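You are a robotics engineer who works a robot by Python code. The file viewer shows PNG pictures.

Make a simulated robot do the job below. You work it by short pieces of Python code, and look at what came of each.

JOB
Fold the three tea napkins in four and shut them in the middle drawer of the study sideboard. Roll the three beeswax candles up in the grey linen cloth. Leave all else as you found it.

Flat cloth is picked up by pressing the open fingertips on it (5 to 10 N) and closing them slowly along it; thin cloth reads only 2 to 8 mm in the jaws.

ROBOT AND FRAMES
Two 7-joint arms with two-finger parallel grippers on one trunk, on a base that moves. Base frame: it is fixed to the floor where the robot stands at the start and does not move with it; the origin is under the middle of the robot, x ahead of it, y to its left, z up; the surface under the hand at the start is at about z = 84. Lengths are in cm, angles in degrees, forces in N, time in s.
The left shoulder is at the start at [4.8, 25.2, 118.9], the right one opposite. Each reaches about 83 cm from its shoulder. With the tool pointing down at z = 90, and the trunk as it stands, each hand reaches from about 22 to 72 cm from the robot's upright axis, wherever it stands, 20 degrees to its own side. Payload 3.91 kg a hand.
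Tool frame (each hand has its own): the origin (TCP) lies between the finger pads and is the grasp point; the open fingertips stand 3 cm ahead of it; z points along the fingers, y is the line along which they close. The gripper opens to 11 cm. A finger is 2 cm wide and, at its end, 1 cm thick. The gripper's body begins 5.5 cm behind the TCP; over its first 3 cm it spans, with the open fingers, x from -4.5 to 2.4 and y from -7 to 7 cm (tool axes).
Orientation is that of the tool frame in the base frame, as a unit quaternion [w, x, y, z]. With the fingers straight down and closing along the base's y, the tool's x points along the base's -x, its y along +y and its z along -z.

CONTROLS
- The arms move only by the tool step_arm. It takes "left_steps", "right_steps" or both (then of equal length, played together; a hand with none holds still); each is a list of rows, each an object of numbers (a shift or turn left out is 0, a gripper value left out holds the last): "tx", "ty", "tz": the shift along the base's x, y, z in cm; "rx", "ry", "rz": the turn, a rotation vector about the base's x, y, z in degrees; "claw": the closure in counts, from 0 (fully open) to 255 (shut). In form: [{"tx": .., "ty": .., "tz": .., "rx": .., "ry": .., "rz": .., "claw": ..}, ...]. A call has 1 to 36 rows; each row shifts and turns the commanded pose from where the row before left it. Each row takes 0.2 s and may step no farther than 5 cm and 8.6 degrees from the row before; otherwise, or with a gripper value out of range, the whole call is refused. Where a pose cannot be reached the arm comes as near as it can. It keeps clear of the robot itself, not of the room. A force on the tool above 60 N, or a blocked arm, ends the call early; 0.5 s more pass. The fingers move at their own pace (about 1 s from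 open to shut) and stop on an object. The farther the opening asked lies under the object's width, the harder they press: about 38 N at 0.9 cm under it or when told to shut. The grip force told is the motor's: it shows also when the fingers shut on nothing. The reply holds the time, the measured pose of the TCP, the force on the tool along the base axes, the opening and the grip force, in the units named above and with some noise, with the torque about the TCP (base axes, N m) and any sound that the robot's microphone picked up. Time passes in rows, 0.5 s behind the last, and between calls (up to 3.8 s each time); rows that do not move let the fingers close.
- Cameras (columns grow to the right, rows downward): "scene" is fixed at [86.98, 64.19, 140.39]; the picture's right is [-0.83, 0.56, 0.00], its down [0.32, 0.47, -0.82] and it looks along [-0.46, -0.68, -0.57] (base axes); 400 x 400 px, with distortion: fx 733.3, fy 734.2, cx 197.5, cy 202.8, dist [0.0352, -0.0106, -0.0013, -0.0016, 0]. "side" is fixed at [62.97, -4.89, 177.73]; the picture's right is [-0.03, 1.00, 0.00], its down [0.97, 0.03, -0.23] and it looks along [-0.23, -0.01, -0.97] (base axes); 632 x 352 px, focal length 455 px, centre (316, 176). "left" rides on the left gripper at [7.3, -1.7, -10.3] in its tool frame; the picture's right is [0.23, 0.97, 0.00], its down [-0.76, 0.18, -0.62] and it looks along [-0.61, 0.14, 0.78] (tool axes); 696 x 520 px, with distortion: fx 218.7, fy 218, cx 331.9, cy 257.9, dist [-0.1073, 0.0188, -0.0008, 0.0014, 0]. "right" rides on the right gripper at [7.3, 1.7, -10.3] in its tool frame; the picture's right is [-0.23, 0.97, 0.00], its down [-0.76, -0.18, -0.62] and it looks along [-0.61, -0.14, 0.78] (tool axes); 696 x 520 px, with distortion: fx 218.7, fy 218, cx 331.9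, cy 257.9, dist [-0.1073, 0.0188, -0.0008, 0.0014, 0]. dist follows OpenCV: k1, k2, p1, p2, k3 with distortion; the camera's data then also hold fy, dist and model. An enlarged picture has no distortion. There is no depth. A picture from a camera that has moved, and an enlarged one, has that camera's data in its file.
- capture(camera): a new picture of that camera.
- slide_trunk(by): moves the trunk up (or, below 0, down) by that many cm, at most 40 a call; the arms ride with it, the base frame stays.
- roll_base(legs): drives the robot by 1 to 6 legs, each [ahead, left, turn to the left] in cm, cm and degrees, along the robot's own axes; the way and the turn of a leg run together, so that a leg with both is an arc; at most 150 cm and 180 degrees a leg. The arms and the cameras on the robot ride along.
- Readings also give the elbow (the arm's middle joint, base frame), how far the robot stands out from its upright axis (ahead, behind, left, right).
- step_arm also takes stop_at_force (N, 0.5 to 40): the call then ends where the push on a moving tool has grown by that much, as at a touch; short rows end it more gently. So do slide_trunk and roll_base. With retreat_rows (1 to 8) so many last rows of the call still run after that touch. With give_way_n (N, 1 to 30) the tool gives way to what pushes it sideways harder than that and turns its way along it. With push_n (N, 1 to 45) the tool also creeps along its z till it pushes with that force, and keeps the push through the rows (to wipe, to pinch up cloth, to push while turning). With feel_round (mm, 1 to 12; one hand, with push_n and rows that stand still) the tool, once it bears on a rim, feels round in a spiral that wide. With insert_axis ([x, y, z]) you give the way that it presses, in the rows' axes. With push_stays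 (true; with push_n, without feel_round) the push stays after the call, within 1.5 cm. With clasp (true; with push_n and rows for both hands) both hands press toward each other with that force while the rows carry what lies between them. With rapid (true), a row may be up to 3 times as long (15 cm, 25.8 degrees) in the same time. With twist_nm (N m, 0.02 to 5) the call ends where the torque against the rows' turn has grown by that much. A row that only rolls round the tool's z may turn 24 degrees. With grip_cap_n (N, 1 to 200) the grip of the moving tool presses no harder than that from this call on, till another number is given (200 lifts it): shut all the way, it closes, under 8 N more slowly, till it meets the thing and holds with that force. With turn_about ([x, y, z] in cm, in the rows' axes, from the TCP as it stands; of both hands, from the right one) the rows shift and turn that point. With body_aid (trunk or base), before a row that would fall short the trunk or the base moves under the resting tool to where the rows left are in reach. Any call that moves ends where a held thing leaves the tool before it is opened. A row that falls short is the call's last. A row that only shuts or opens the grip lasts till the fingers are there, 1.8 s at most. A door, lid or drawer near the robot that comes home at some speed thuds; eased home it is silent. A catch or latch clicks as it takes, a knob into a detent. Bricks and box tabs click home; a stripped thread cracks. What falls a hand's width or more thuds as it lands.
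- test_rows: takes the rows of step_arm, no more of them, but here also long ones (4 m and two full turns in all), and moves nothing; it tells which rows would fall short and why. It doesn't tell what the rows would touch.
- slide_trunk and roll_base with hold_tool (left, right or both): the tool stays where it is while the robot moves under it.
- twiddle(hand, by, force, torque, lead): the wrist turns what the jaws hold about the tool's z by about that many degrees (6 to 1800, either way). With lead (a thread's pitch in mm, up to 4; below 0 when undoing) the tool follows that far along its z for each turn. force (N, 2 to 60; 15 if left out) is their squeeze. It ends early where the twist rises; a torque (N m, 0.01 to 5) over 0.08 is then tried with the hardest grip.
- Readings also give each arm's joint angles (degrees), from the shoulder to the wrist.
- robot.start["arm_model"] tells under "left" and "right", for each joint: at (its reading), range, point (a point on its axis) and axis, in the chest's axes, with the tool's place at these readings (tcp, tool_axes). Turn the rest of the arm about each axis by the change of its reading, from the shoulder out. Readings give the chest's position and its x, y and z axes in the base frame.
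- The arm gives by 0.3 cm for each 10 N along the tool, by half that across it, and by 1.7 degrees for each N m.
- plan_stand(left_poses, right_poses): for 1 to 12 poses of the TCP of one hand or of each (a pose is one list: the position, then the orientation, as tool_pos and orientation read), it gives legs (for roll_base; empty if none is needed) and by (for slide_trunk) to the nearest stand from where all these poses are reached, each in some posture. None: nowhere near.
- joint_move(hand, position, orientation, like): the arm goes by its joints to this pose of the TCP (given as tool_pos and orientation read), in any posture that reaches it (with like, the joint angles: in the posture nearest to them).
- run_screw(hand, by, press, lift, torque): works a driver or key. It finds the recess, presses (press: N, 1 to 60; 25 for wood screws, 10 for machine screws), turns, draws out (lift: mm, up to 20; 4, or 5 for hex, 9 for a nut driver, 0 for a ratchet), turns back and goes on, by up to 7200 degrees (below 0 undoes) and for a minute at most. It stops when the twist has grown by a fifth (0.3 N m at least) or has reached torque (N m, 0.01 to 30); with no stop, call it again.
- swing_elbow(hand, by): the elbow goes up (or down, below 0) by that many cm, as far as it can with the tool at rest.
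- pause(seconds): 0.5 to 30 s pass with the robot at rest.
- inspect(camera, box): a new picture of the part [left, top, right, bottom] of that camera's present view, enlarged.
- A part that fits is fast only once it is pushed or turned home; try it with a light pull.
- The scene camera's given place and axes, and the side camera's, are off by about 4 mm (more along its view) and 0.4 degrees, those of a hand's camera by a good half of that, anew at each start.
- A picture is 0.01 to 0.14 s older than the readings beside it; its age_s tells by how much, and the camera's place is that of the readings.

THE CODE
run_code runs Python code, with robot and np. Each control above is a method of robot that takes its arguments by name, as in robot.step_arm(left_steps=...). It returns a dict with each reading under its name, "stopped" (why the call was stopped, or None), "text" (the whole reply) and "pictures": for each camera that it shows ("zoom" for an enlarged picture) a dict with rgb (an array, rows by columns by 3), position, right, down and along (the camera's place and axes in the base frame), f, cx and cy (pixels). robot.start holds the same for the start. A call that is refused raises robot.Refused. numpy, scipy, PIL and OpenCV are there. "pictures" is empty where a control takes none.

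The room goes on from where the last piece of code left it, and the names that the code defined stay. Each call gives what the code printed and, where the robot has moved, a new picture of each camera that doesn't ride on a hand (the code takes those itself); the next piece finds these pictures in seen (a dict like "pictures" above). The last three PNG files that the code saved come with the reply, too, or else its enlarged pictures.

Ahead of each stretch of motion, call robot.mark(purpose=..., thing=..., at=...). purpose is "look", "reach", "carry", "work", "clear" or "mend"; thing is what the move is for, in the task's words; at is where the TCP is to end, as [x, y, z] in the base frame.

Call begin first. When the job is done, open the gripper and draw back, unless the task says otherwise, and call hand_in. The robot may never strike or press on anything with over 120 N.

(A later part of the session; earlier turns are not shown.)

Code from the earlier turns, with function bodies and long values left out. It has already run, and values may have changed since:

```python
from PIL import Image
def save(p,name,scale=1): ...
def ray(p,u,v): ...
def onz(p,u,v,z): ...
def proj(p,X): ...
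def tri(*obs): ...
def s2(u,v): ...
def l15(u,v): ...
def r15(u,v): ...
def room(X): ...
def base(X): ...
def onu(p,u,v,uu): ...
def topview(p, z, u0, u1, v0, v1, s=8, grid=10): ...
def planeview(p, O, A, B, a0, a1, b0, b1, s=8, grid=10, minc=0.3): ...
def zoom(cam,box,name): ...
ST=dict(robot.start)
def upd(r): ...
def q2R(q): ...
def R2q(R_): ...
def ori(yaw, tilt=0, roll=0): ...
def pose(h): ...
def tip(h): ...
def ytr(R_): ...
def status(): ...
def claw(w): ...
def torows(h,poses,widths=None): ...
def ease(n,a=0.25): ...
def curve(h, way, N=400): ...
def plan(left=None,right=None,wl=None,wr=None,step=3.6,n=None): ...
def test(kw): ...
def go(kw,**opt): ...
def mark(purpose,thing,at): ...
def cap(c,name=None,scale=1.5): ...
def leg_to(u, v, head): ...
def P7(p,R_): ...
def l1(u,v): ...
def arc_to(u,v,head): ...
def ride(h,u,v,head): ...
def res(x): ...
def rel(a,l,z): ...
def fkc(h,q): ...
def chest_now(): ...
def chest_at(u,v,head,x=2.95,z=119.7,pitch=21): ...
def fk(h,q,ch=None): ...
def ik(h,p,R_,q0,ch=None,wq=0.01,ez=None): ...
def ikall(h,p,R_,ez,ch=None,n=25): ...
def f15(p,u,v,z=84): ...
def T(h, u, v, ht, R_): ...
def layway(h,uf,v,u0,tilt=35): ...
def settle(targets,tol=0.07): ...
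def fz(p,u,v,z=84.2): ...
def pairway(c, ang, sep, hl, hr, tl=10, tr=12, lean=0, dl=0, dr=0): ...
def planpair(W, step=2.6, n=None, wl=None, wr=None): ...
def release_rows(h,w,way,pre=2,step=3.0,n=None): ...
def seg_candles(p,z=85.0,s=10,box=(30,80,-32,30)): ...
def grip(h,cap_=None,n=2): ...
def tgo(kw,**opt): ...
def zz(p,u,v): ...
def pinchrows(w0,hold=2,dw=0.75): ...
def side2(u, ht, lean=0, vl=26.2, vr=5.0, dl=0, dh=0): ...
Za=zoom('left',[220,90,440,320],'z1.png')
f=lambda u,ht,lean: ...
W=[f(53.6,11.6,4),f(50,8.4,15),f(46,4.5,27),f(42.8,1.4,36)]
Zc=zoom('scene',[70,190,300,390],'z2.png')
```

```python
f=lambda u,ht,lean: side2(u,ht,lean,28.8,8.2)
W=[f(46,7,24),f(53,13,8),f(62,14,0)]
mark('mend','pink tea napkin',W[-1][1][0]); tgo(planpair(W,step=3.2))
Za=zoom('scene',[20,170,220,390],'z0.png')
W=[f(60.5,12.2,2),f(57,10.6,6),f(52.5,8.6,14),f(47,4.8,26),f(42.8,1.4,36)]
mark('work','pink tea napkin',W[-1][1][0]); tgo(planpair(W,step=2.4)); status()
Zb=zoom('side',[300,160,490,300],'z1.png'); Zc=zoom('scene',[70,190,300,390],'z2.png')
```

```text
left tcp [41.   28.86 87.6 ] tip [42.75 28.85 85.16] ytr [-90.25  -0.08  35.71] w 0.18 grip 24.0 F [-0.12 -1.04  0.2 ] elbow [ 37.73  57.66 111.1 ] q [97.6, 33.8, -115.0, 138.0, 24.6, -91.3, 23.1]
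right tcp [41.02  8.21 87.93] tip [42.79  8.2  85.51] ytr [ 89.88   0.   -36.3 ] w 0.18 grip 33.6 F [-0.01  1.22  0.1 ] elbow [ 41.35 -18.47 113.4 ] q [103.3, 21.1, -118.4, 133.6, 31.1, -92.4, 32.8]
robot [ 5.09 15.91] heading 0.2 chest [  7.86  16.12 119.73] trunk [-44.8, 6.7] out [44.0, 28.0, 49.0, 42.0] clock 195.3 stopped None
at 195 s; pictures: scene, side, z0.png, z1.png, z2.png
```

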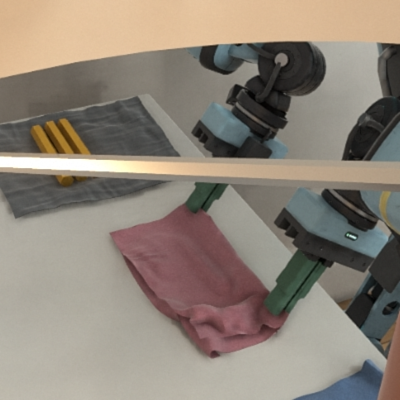

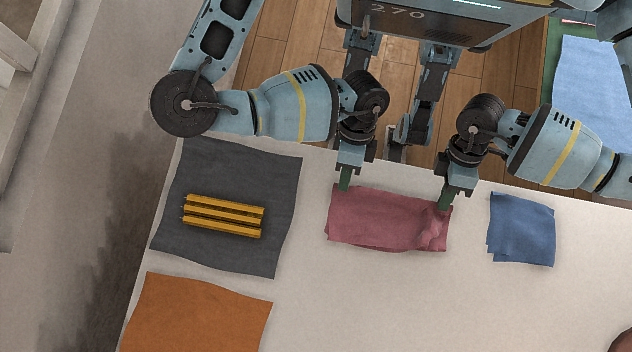

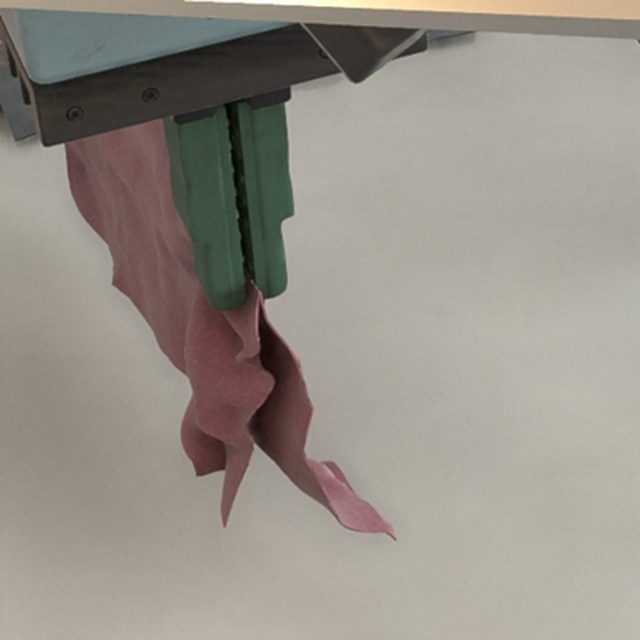

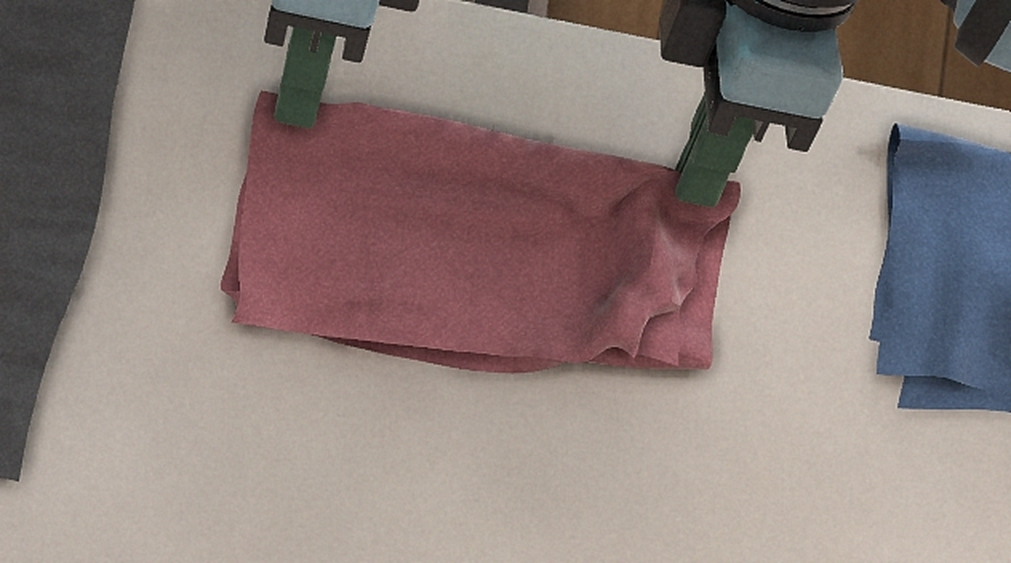

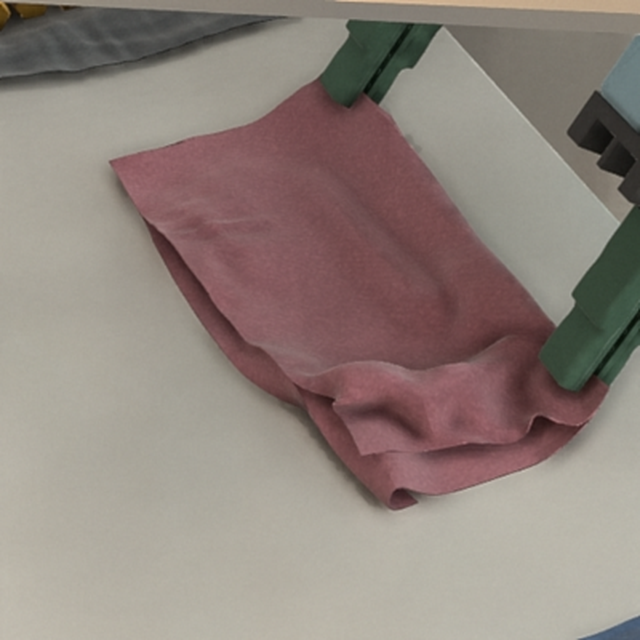

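```python
pl,Rl=pose('left'); pr,Rr=pose('right')
W=[((pl-Rl.apply([0,0,2.8])+np.array([-0.5,0,0]),Rl),(pr-Rr.apply([0,0,2.8])+np.array([-0.5,0,0]),Rr)),
   (T('left',39.5,29,6.5,ori(-68,4,20)),T('right',43,6.5,7,ori(110,0,-20))),
   (T('left',40.5,25,6.5,ori(-32,11,7)),T('right',51,11,7,ori(148,0,-5))),
   (T('left',43.5,19.0,3.5,ori(0,17)),T('right',52,18.5,3.5,ori(180,2)))]
kw=planpair(W,step=4.0,wl=4.8,wr=4.8); 
for k in kw:
    for r_ in kw[k][:3]: r_['claw']=claw(2.2)
    kw[k]=[dict(claw=claw(2.2))]+kw[k]
mark('reach','pink tea napkin',W[-1][1][0]); tgo(kw); status()
L9=cap('left','l.png'); R9=cap('right','r.png')
a=topview(L9,84.2,36,60,2,36,16,2); b=topview(R9,84.5,36,60,2,36,16,2)
Image.fromarray(np.hstack([a,b])).save('t1.png')
```

```text
left tcp [42.62 18.98 90.09] tip [43.47 19.   87.21] ytr [ 0.26 16.48  0.26] w 4.81 grip 0.1 F [0.  0.  0.2] elbow [ 38.77  49.54 104.8 ] q [84.5, 19.1, -85.1, 120.2, 49.6, -101.0, 95.5]
right tcp [52.11 18.45 90.5 ] tip [52.01 18.43 87.5 ] ytr [179.71   1.92   0.4 ] w 4.77 grip 0.1 F [0.08 0.12 0.  ] elbow [ 43.19  -9.3  118.91] q [112.2, 5.3, -108.5, 82.9, 95.5, -72.7, -103.3]
robot [ 5.09 15.91] heading 0.2 chest [  7.86  16.11 119.73] trunk [-44.8, 6.7] out [58.0, 28.0, 39.0, 32.0] clock 199.4 stopped None
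at 199 s; pictures: scene, side, l.png, r.png, t1.png
```

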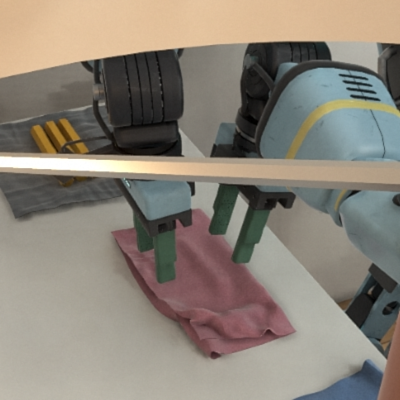

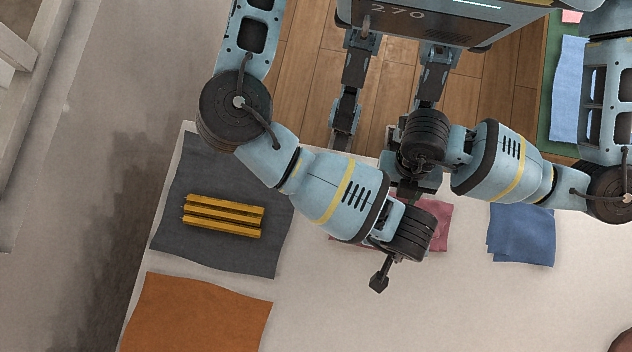

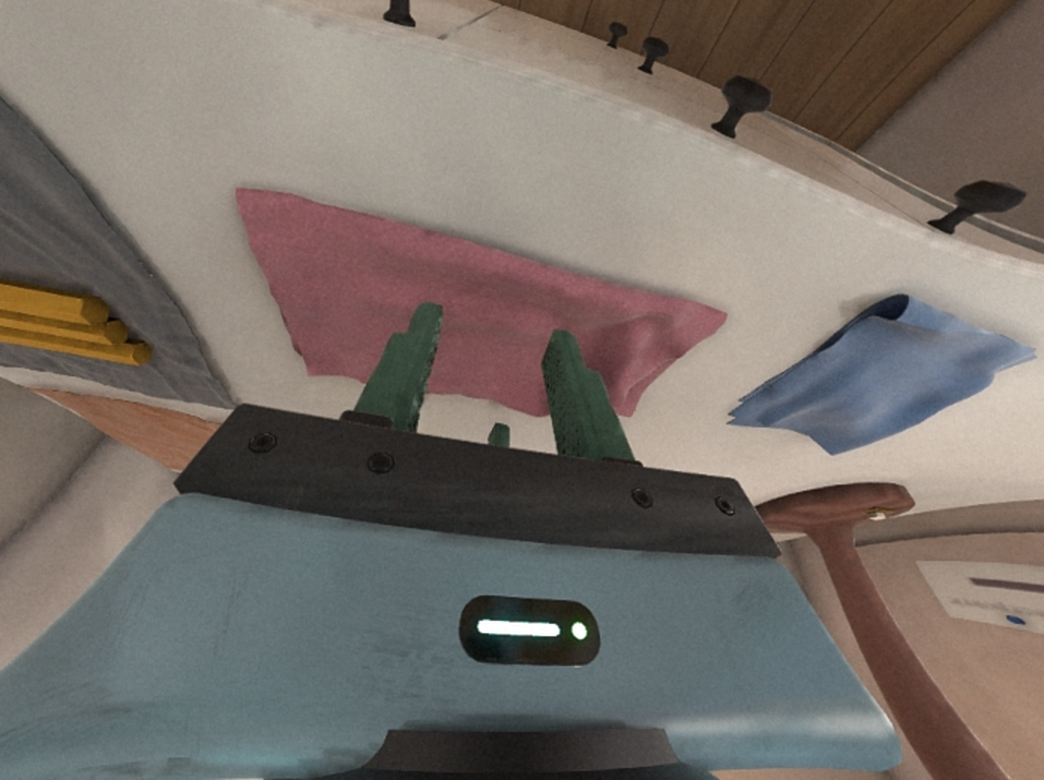

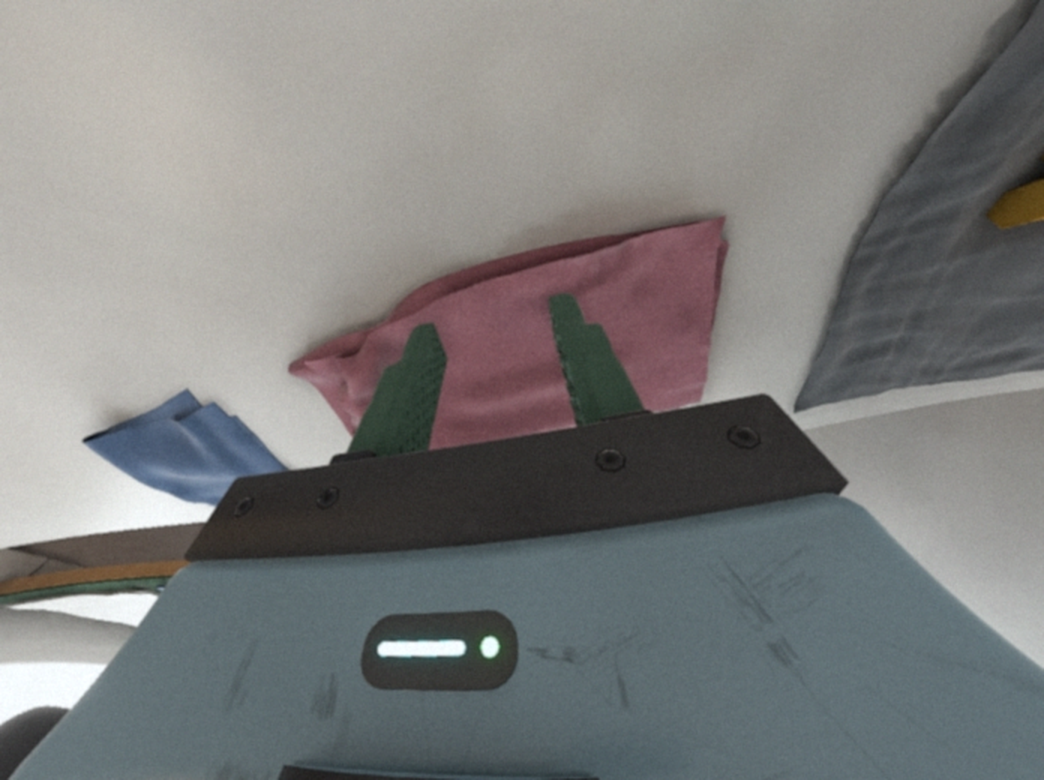

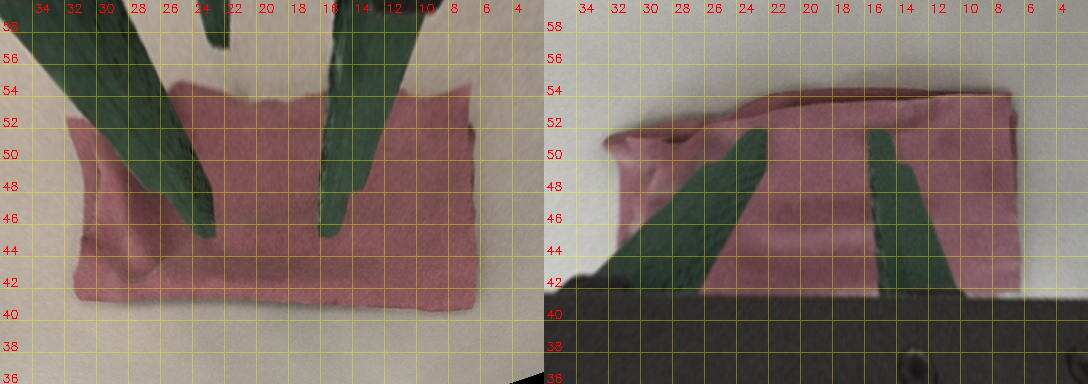

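```python
status()
p=cap('side','side.png')
p2=cap('scene','scene.png')
```

```text
left tcp [42.62 18.98 90.09] tip [43.47 19.   87.21] ytr [ 0.26 16.48  0.26] w 4.81 grip 0.1 F [0.  0.  0.2] elbow [ 38.77  49.54 104.8 ] q [84.5, 19.1, -85.1, 120.2, 49.6, -101.0, 95.5]
right tcp [52.11 18.45 90.5 ] tip [52.01 18.43 87.5 ] ytr [179.71   1.92   0.4 ] w 4.77 grip 0.1 F [0.08 0.12 0.  ] elbow [ 43.19  -9.3  118.91] q [112.2, 5.3, -108.5, 82.9, 95.5, -72.7, -103.3]
robot [ 5.09 15.91] heading 0.2 chest [  7.86  16.11 119.73] trunk [-44.8, 6.7] out [58.0, 28.0, 39.0, 32.0] clock 199.4 stopped None
at 199 s; pictures: side.png, scene.png
```

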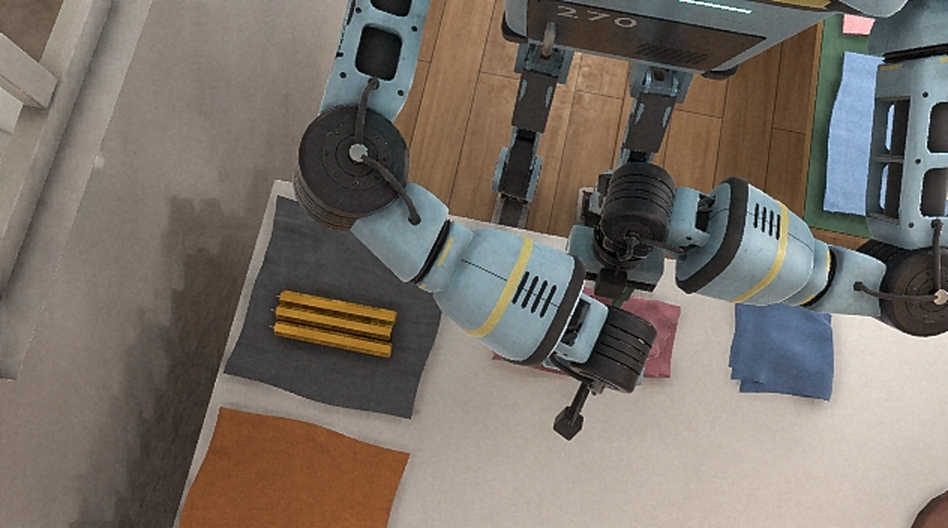

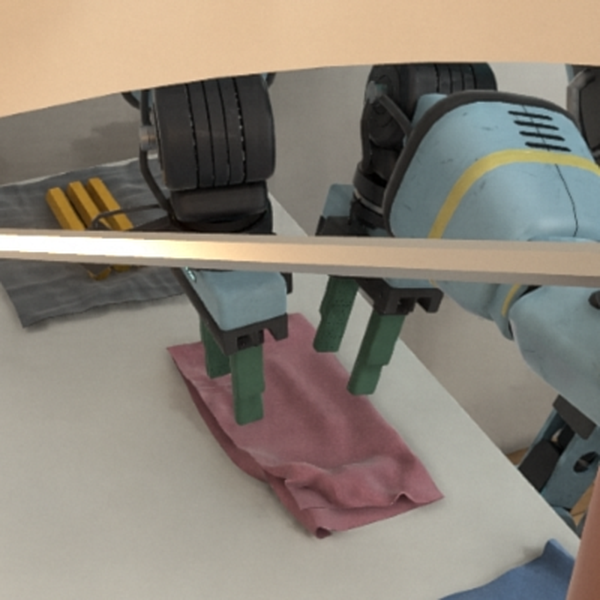

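```python
mark('reach','pink tea napkin',T('right',51.3,19.0,0,ori(180,1))[0])
kw=plan(right=[T('right',51.3,19.0,0.8,ori(180,1))],n=3)
tgo(kw)
r=go(dict(right_steps=pinchrows(4.8)),push_n=8)
status()
p=cap('left','l.png');p=cap('right','r.png')
```

```text
left tcp [42.57 18.97 90.11] tip [43.43 18.99 87.23] ytr [ 0.14 16.59  0.28] w 4.81 grip 0.1 F [ 0.03 -0.2   0.2 ] elbow [ 38.77  49.54 104.8 ] q [84.5, 19.1, -85.2, 120.3, 49.6, -101.0, 95.4]
right tcp [51.31 19.08 87.09] tip [51.27 19.09 84.09] ytr [-179.71    0.82   -0.16] w 0.33 grip 15.9 F [-1.16  0.81  8.  ] elbow [ 43.17  -8.7  116.7 ] q [108.6, 4.3, -110.0, 82.7, 91.3, -69.7, -101.7]
robot [ 5.09 15.91] heading 0.2 chest [  7.8   16.09 119.71] trunk [-44.8, 6.7] out [57.0, 28.0, 39.0, 32.0] clock 208.8 stopped None
at 209 s; pictures: scene, side, l.png, r.png
```

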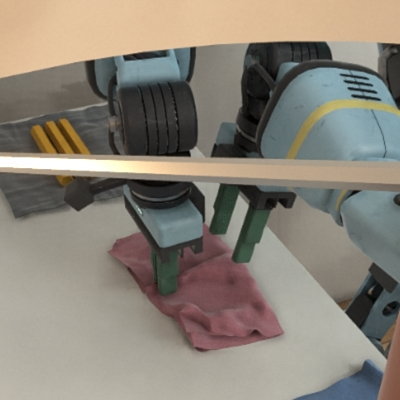

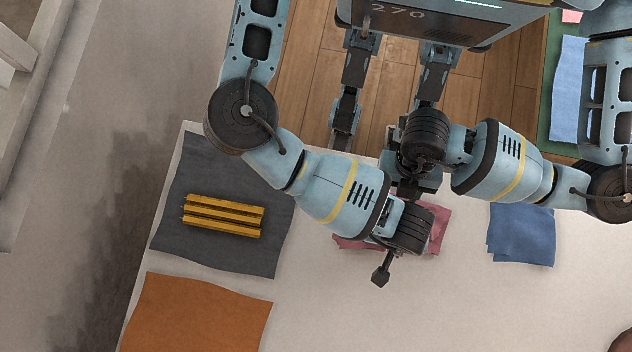

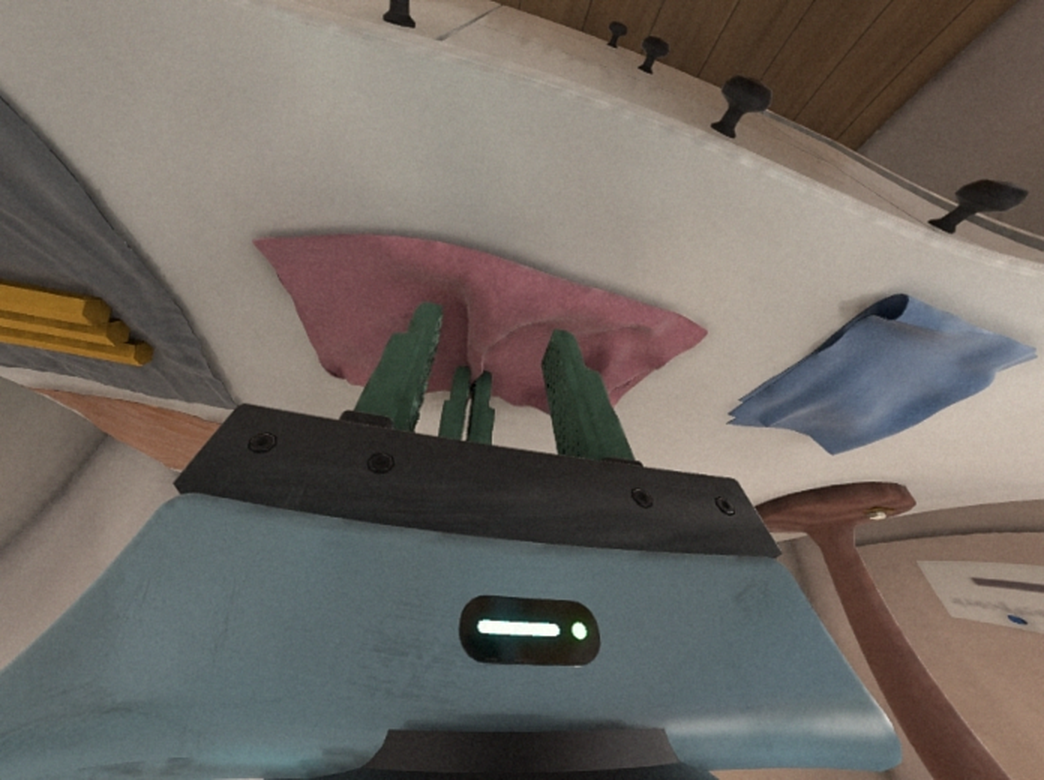

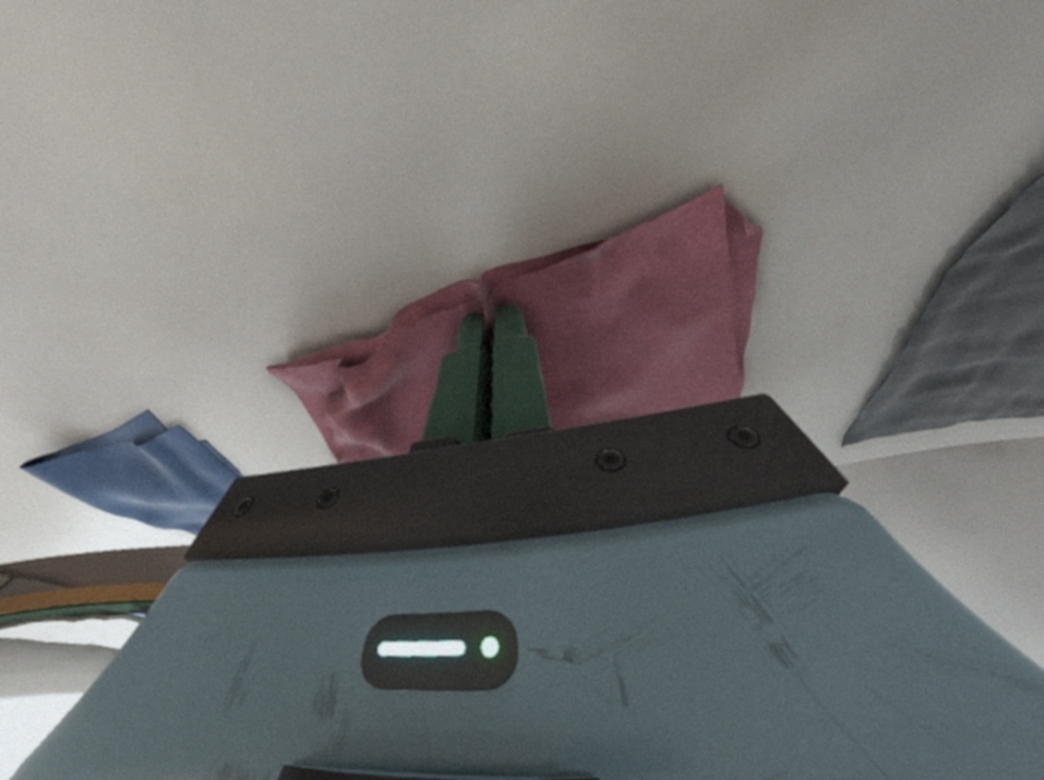

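```python
pl=cap('left'); pr=cap('right')
a=topview(pl,84.2,34,62,0,38,s=16,grid=5); b=topview(pr,84.2,34,62,0,38,s=16,grid=5)
save(np.hstack([a,b]),'tv.png',1.0)
r=upd(robot.pause(seconds=0.5)) if False else None
print(ST['right_width'],ST['right_grasp_force'])
```

```text
Traceback (most recent call last):
  File "code78", line 3, in <module>
    save(np.hstack([a,b]),'tv.png',1.0)
    ~~~~^^^^^^^^^^^^^^^^^^^^^^^^^^^^^^^
  File "code1", line 7, in save
    im=Image.fromarray(np.asarray(p['rgb']).astype(np.uint8))
                                  ~^^^^^^^
IndexError: only integers, slices (`:`), ellipsis (`...`), numpy.newaxis (`None`) and integer or boolean arrays are valid indices
at 209 s; pictures: none, as the robot has not moved
```

```python
def sv(a,name): Image.fromarray(np.asarray(a).astype(np.uint8)).save(name)
sv(np.hstack([a,b]),'tv.png')
```

```text
at 209 s; pictures: tv.png
```

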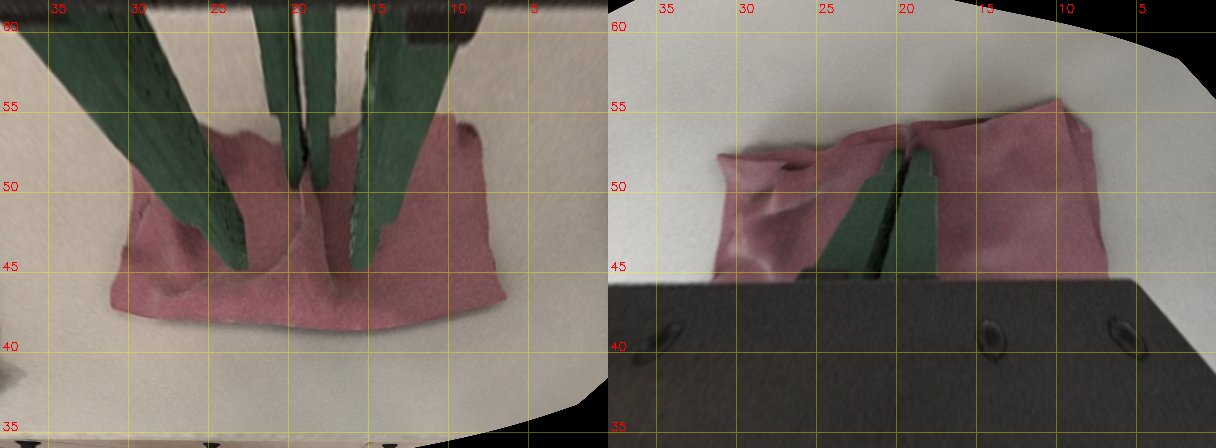

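```python
mark('reach','pink tea napkin',T('left',43.8,18.8,0,ori(0,1))[0])
kw=planpair([(T('left',43.8,18.8,0.9,ori(0,1)),T('right',51.4,19.0,0.8,ori(180,17)))],n=5)
tgo(kw)
r=go(dict(left_steps=pinchrows(4.8)),push_n=8)
status()
p=cap('left','l.png');p=cap('right','r.png')
```

```text
left tcp [43.79 18.75 86.7 ] tip [43.85 18.76 83.7 ] ytr [-0.06  1.13  0.22] w 0.85 grip 27.3 F [-0.56  1.42  9.8 ] elbow [ 38.44  49.06 103.7 ] q [82.5, 18.4, -82.2, 107.5, 62.6, -96.3, 85.4]
right tcp [52.28 18.97 87.47] tip [51.4  18.97 84.6 ] ytr [179.83  17.09   0.03] w 0.3 grip 15.4 F [0.2  0.03 1.  ] elbow [ 42.82  -6.66 114.08] q [104.0, 0.9, -104.3, 64.9, 105.3, -81.7, -118.0]
robot [ 5.09 15.91] heading 0.2 chest [  7.89  16.12 119.61] trunk [-44.8, 6.7] out [60.0, 28.0, 39.0, 31.0] clock 213.5 stopped None
at 214 s; pictures: scene, side, l.png, r.png
```

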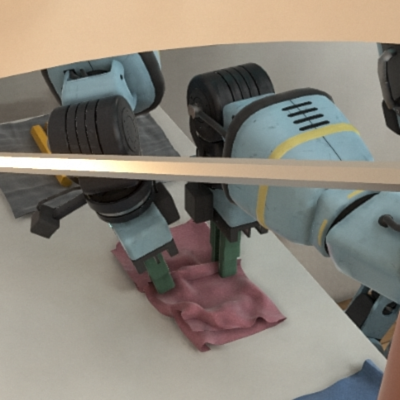

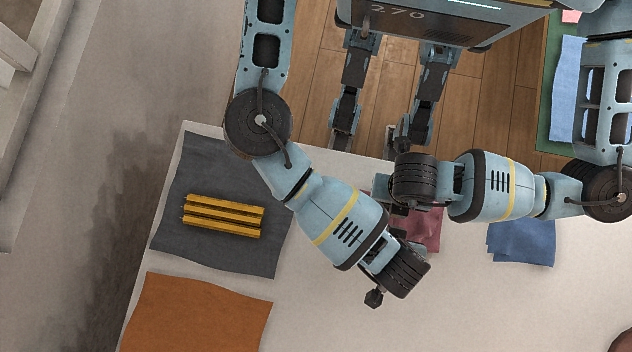

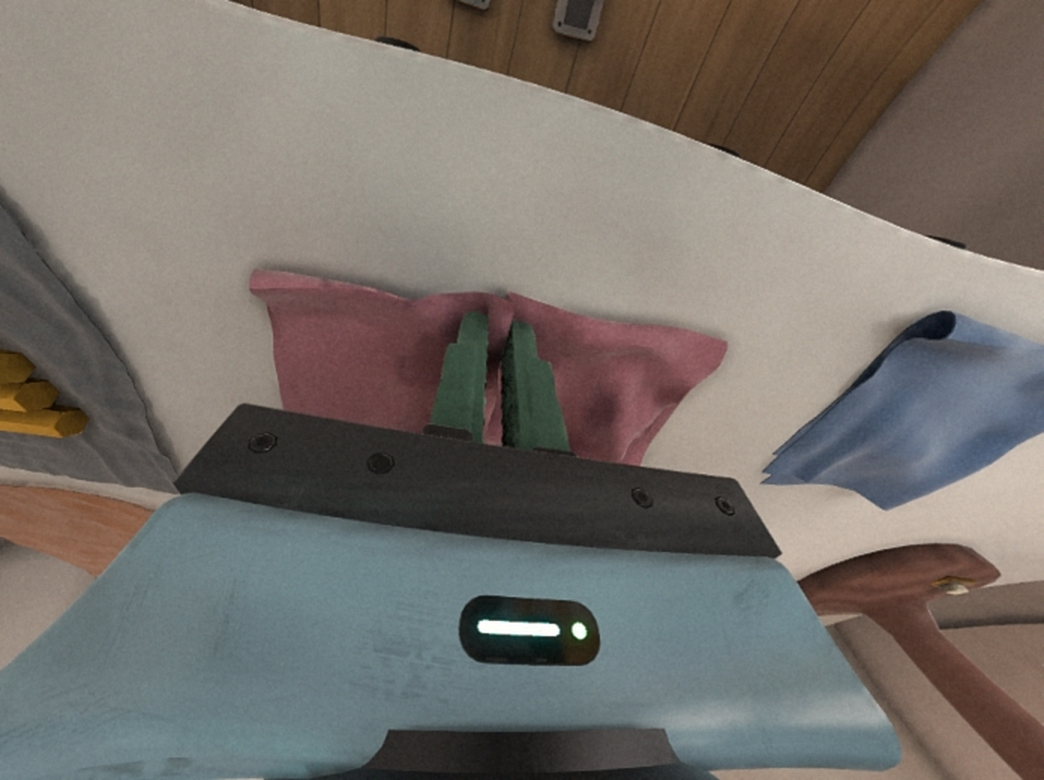

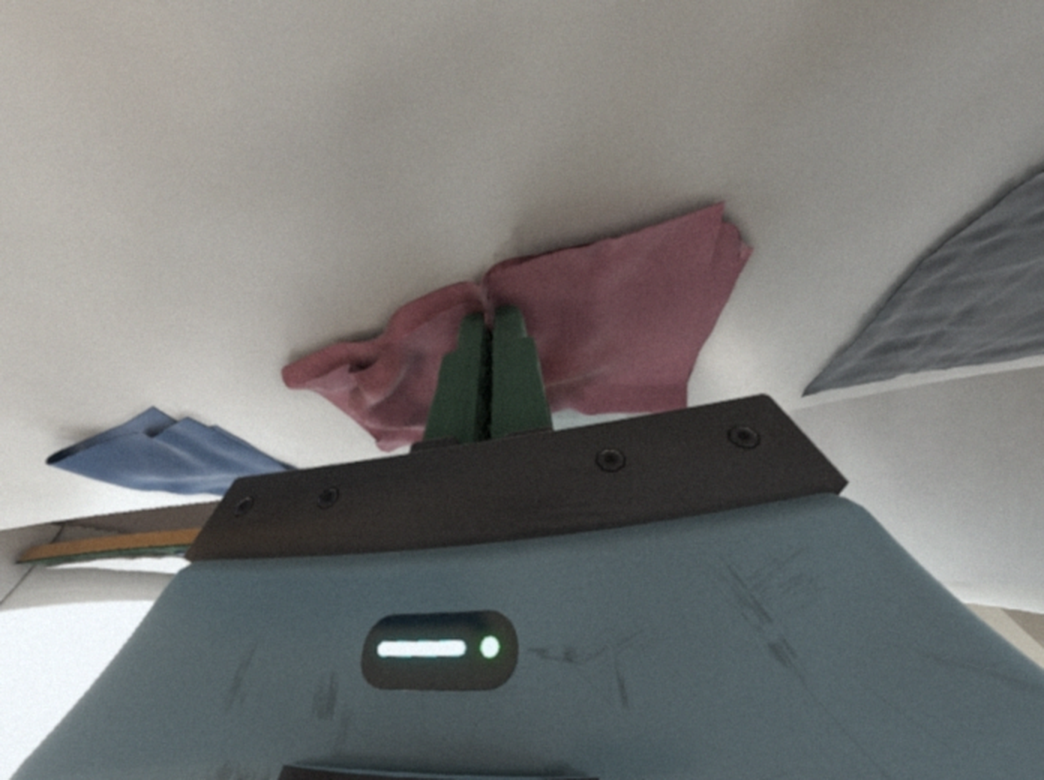

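```python
mark('work','pink tea napkin',[47.6,19,84+15])
W=[pairway((47.6,18.9),0,7.6,2.5,2.8,tl=4,tr=16),pairway((47.8,18.9),0,7.7,8,8,tl=8,tr=13),pairway((48.0,18.9),0,7.7,13.2,13.2,tl=10,tr=12)]
kw=planpair(W,step=2.2)
tgo(kw); status()
p=cap('left','l.png');p=cap('right','r.png'); z=zoom('scene',[80,150,330,400],'z.png')
```

```text
left tcp [43.65 18.94 99.46] tip [44.18 18.92 96.51] ytr [ 0.05 10.17 -0.38] w 0.85 grip 26.6 F [ 0.81  0.04 -0.3 ] elbow [ 41.78  49.64 114.51] q [102.7, 19.4, -83.2, 118.7, 74.8, -98.3, 96.9]
right tcp [ 52.44  18.85 100.13] tip [51.82 18.86 97.19] ytr [179.9   11.88  -0.1 ] w 0.3 grip 14.8 F [-1.   -0.08  0.1 ] elbow [ 43.13  -8.94 122.  ] q [117.2, 4.9, -99.2, 75.8, 109.4, -87.2, -110.9]
robot [ 5.09 15.91] heading 0.2 chest [  7.93  16.14 119.6 ] trunk [-44.8, 6.7] out [60.0, 28.0, 40.0, 32.0] clock 215.6 stopped None
at 217 s; pictures: scene, side, l.png, r.png, z.png
```

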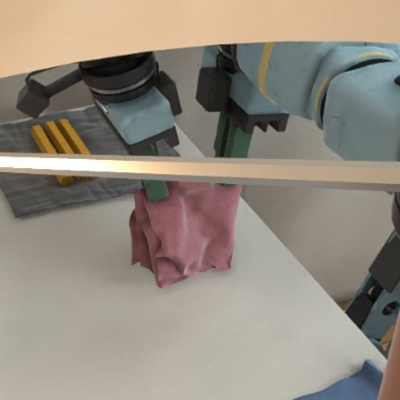

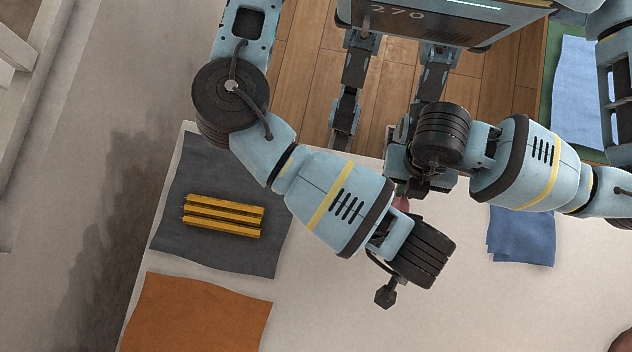

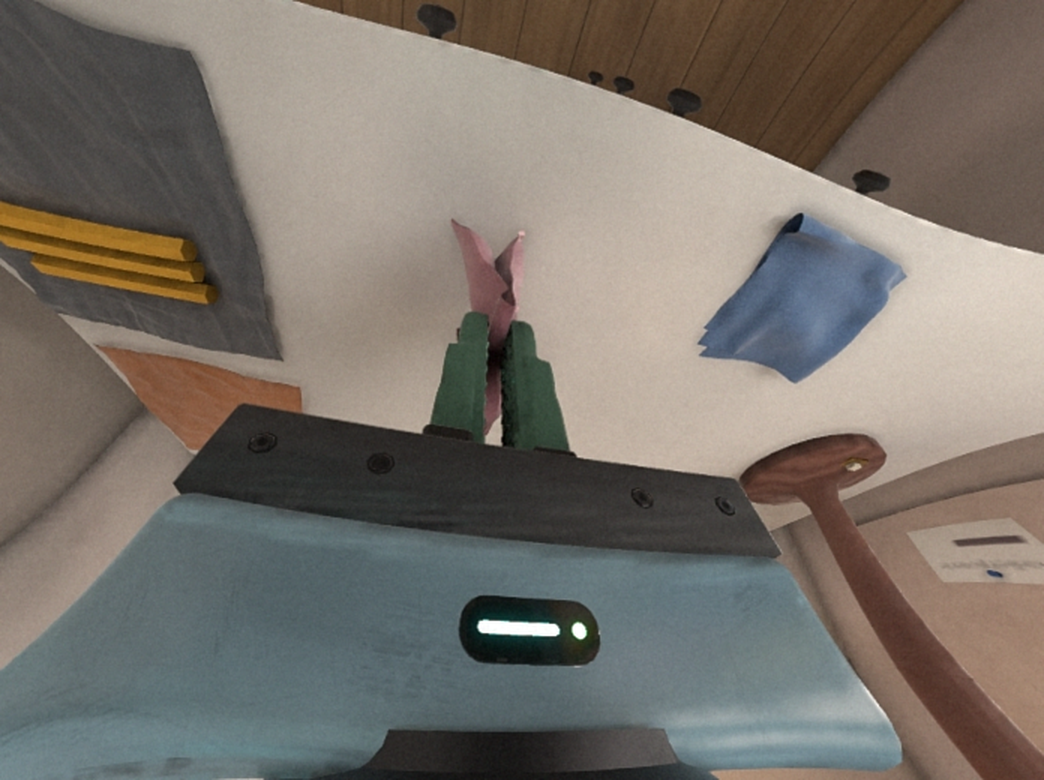

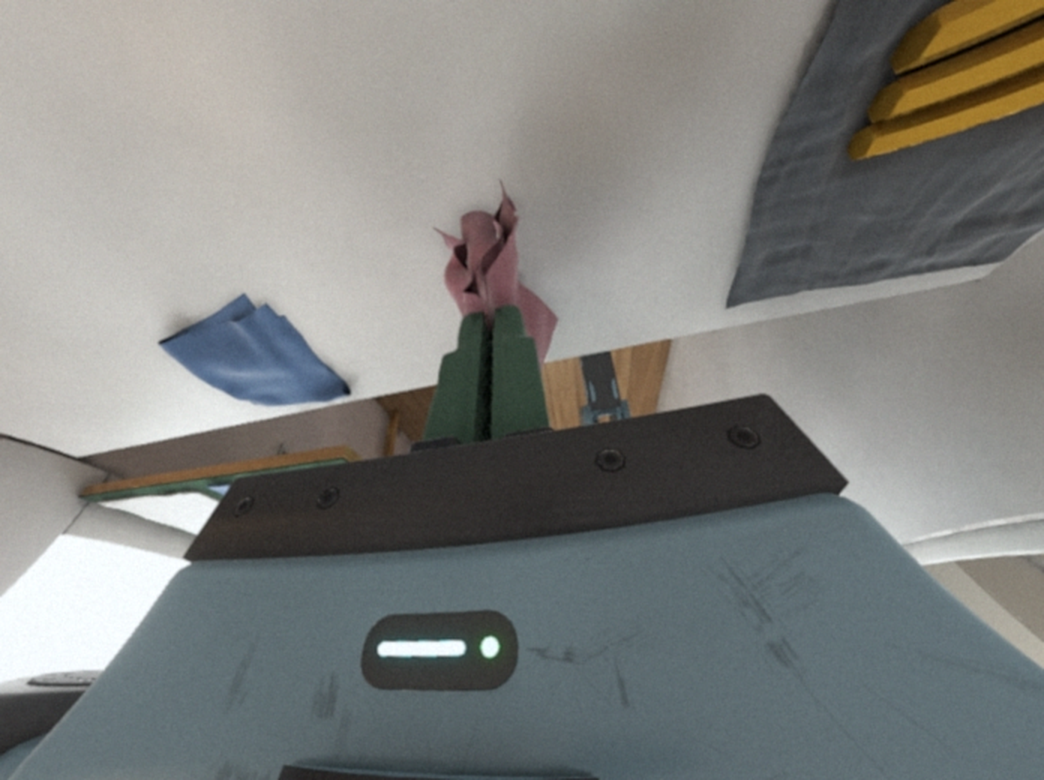

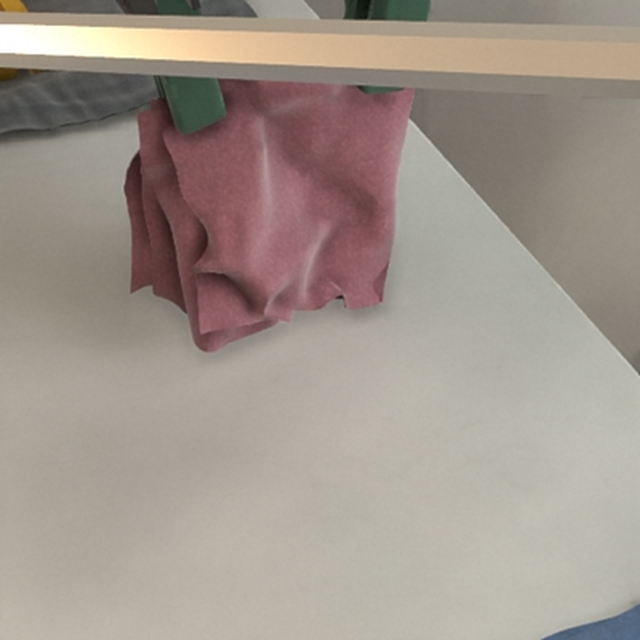

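```python
z=zoom('right',[270,105,400,235],'z1.png'); z=zoom('left',[275,130,385,240],'z2.png'); z=zoom('scene',[115,170,255,310],'z3.png')
```

```text
at 217 s; pictures: z1.png, z2.png, z3.png
```

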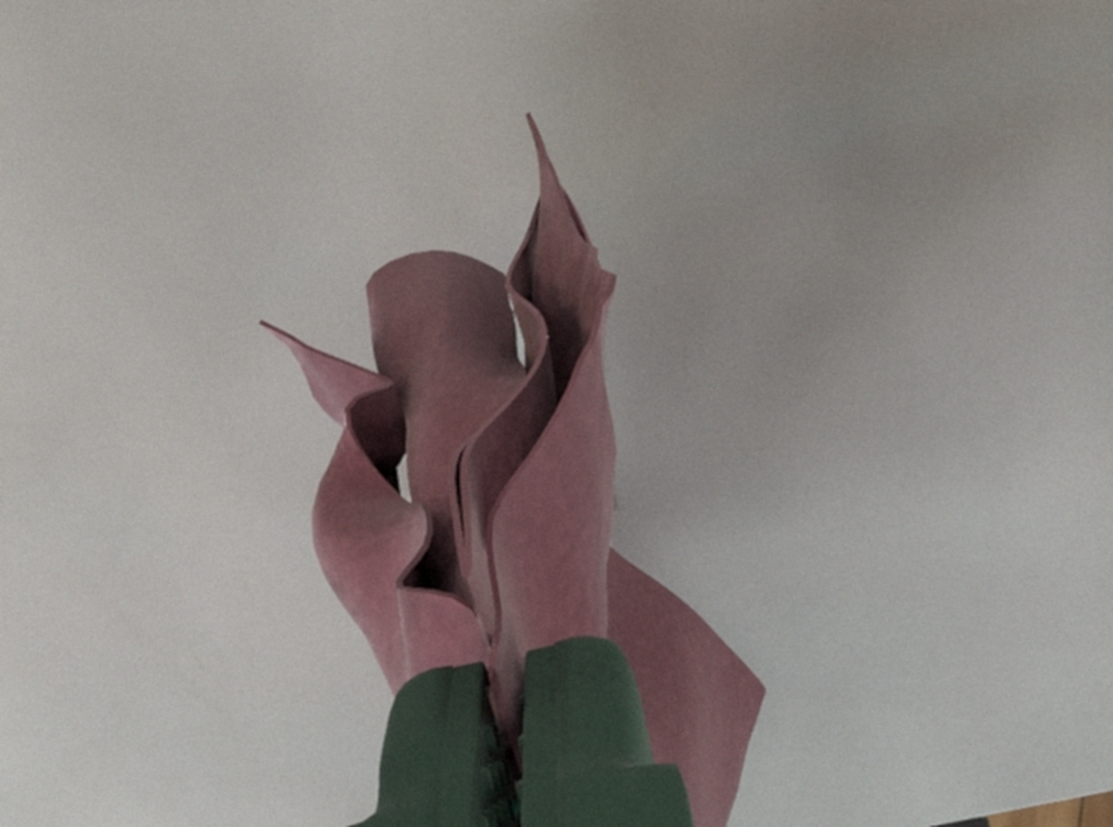

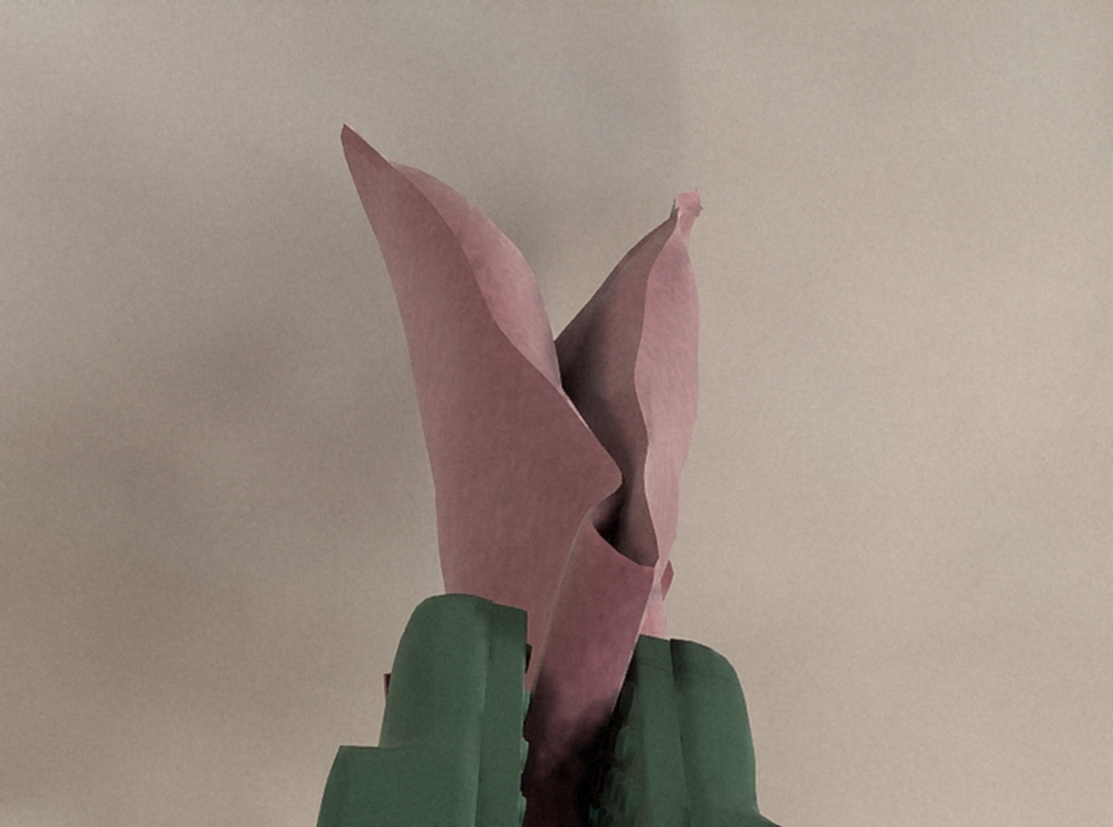

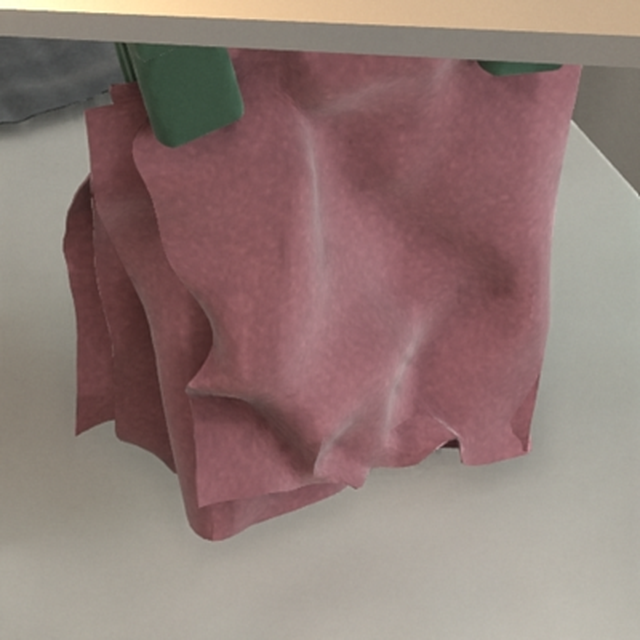

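```python
mark('carry','pink tea napkin',[57.5,28.5,84+18])
W=[pairway((50.0,21.5),-25,7.7,15.5,15.5),pairway((54.0,25.5),-60,7.7,16,16),pairway((57.5,28.3),-90,7.7,15.5,15.5)]
kw=planpair(W,step=2.6)
print(len(kw['left_steps']))
tgo(kw); status()
p=cap('left','l.png');p=cap('right','r.png'); z=zoom('scene',[80,150,330,400],'z.png')
```

```text
20
left tcp [ 57.48  32.7  102.18] tip [57.49 32.17 99.23] ytr [-90.32  10.17   0.19] w 0.26 grip 5.1 F [-0.03 -0.41 -0.4 ] elbow [ 37.65  59.28 116.2 ] q [103.7, 37.4, -76.8, 93.9, 90.5, -90.7, -34.5]
right tcp [ 57.51  23.91 102.43] tip [57.5  24.54 99.5 ] ytr [89.98 12.04  0.25] w 0.3 grip 15.1 F [0.26 0.25 0.  ] elbow [ 42.64  -6.78 125.  ] q [122.4, 1.1, -104.5, 69.8, 111.3, -70.0, -25.3]
robot [ 5.09 15.91] heading 0.2 chest [  7.84  16.12 119.77] trunk [-44.8, 6.7] out [58.0, 28.0, 51.0, 31.0] clock 221.7 stopped None
at 222 s; pictures: scene, side, l.png, r.png, z.png
```

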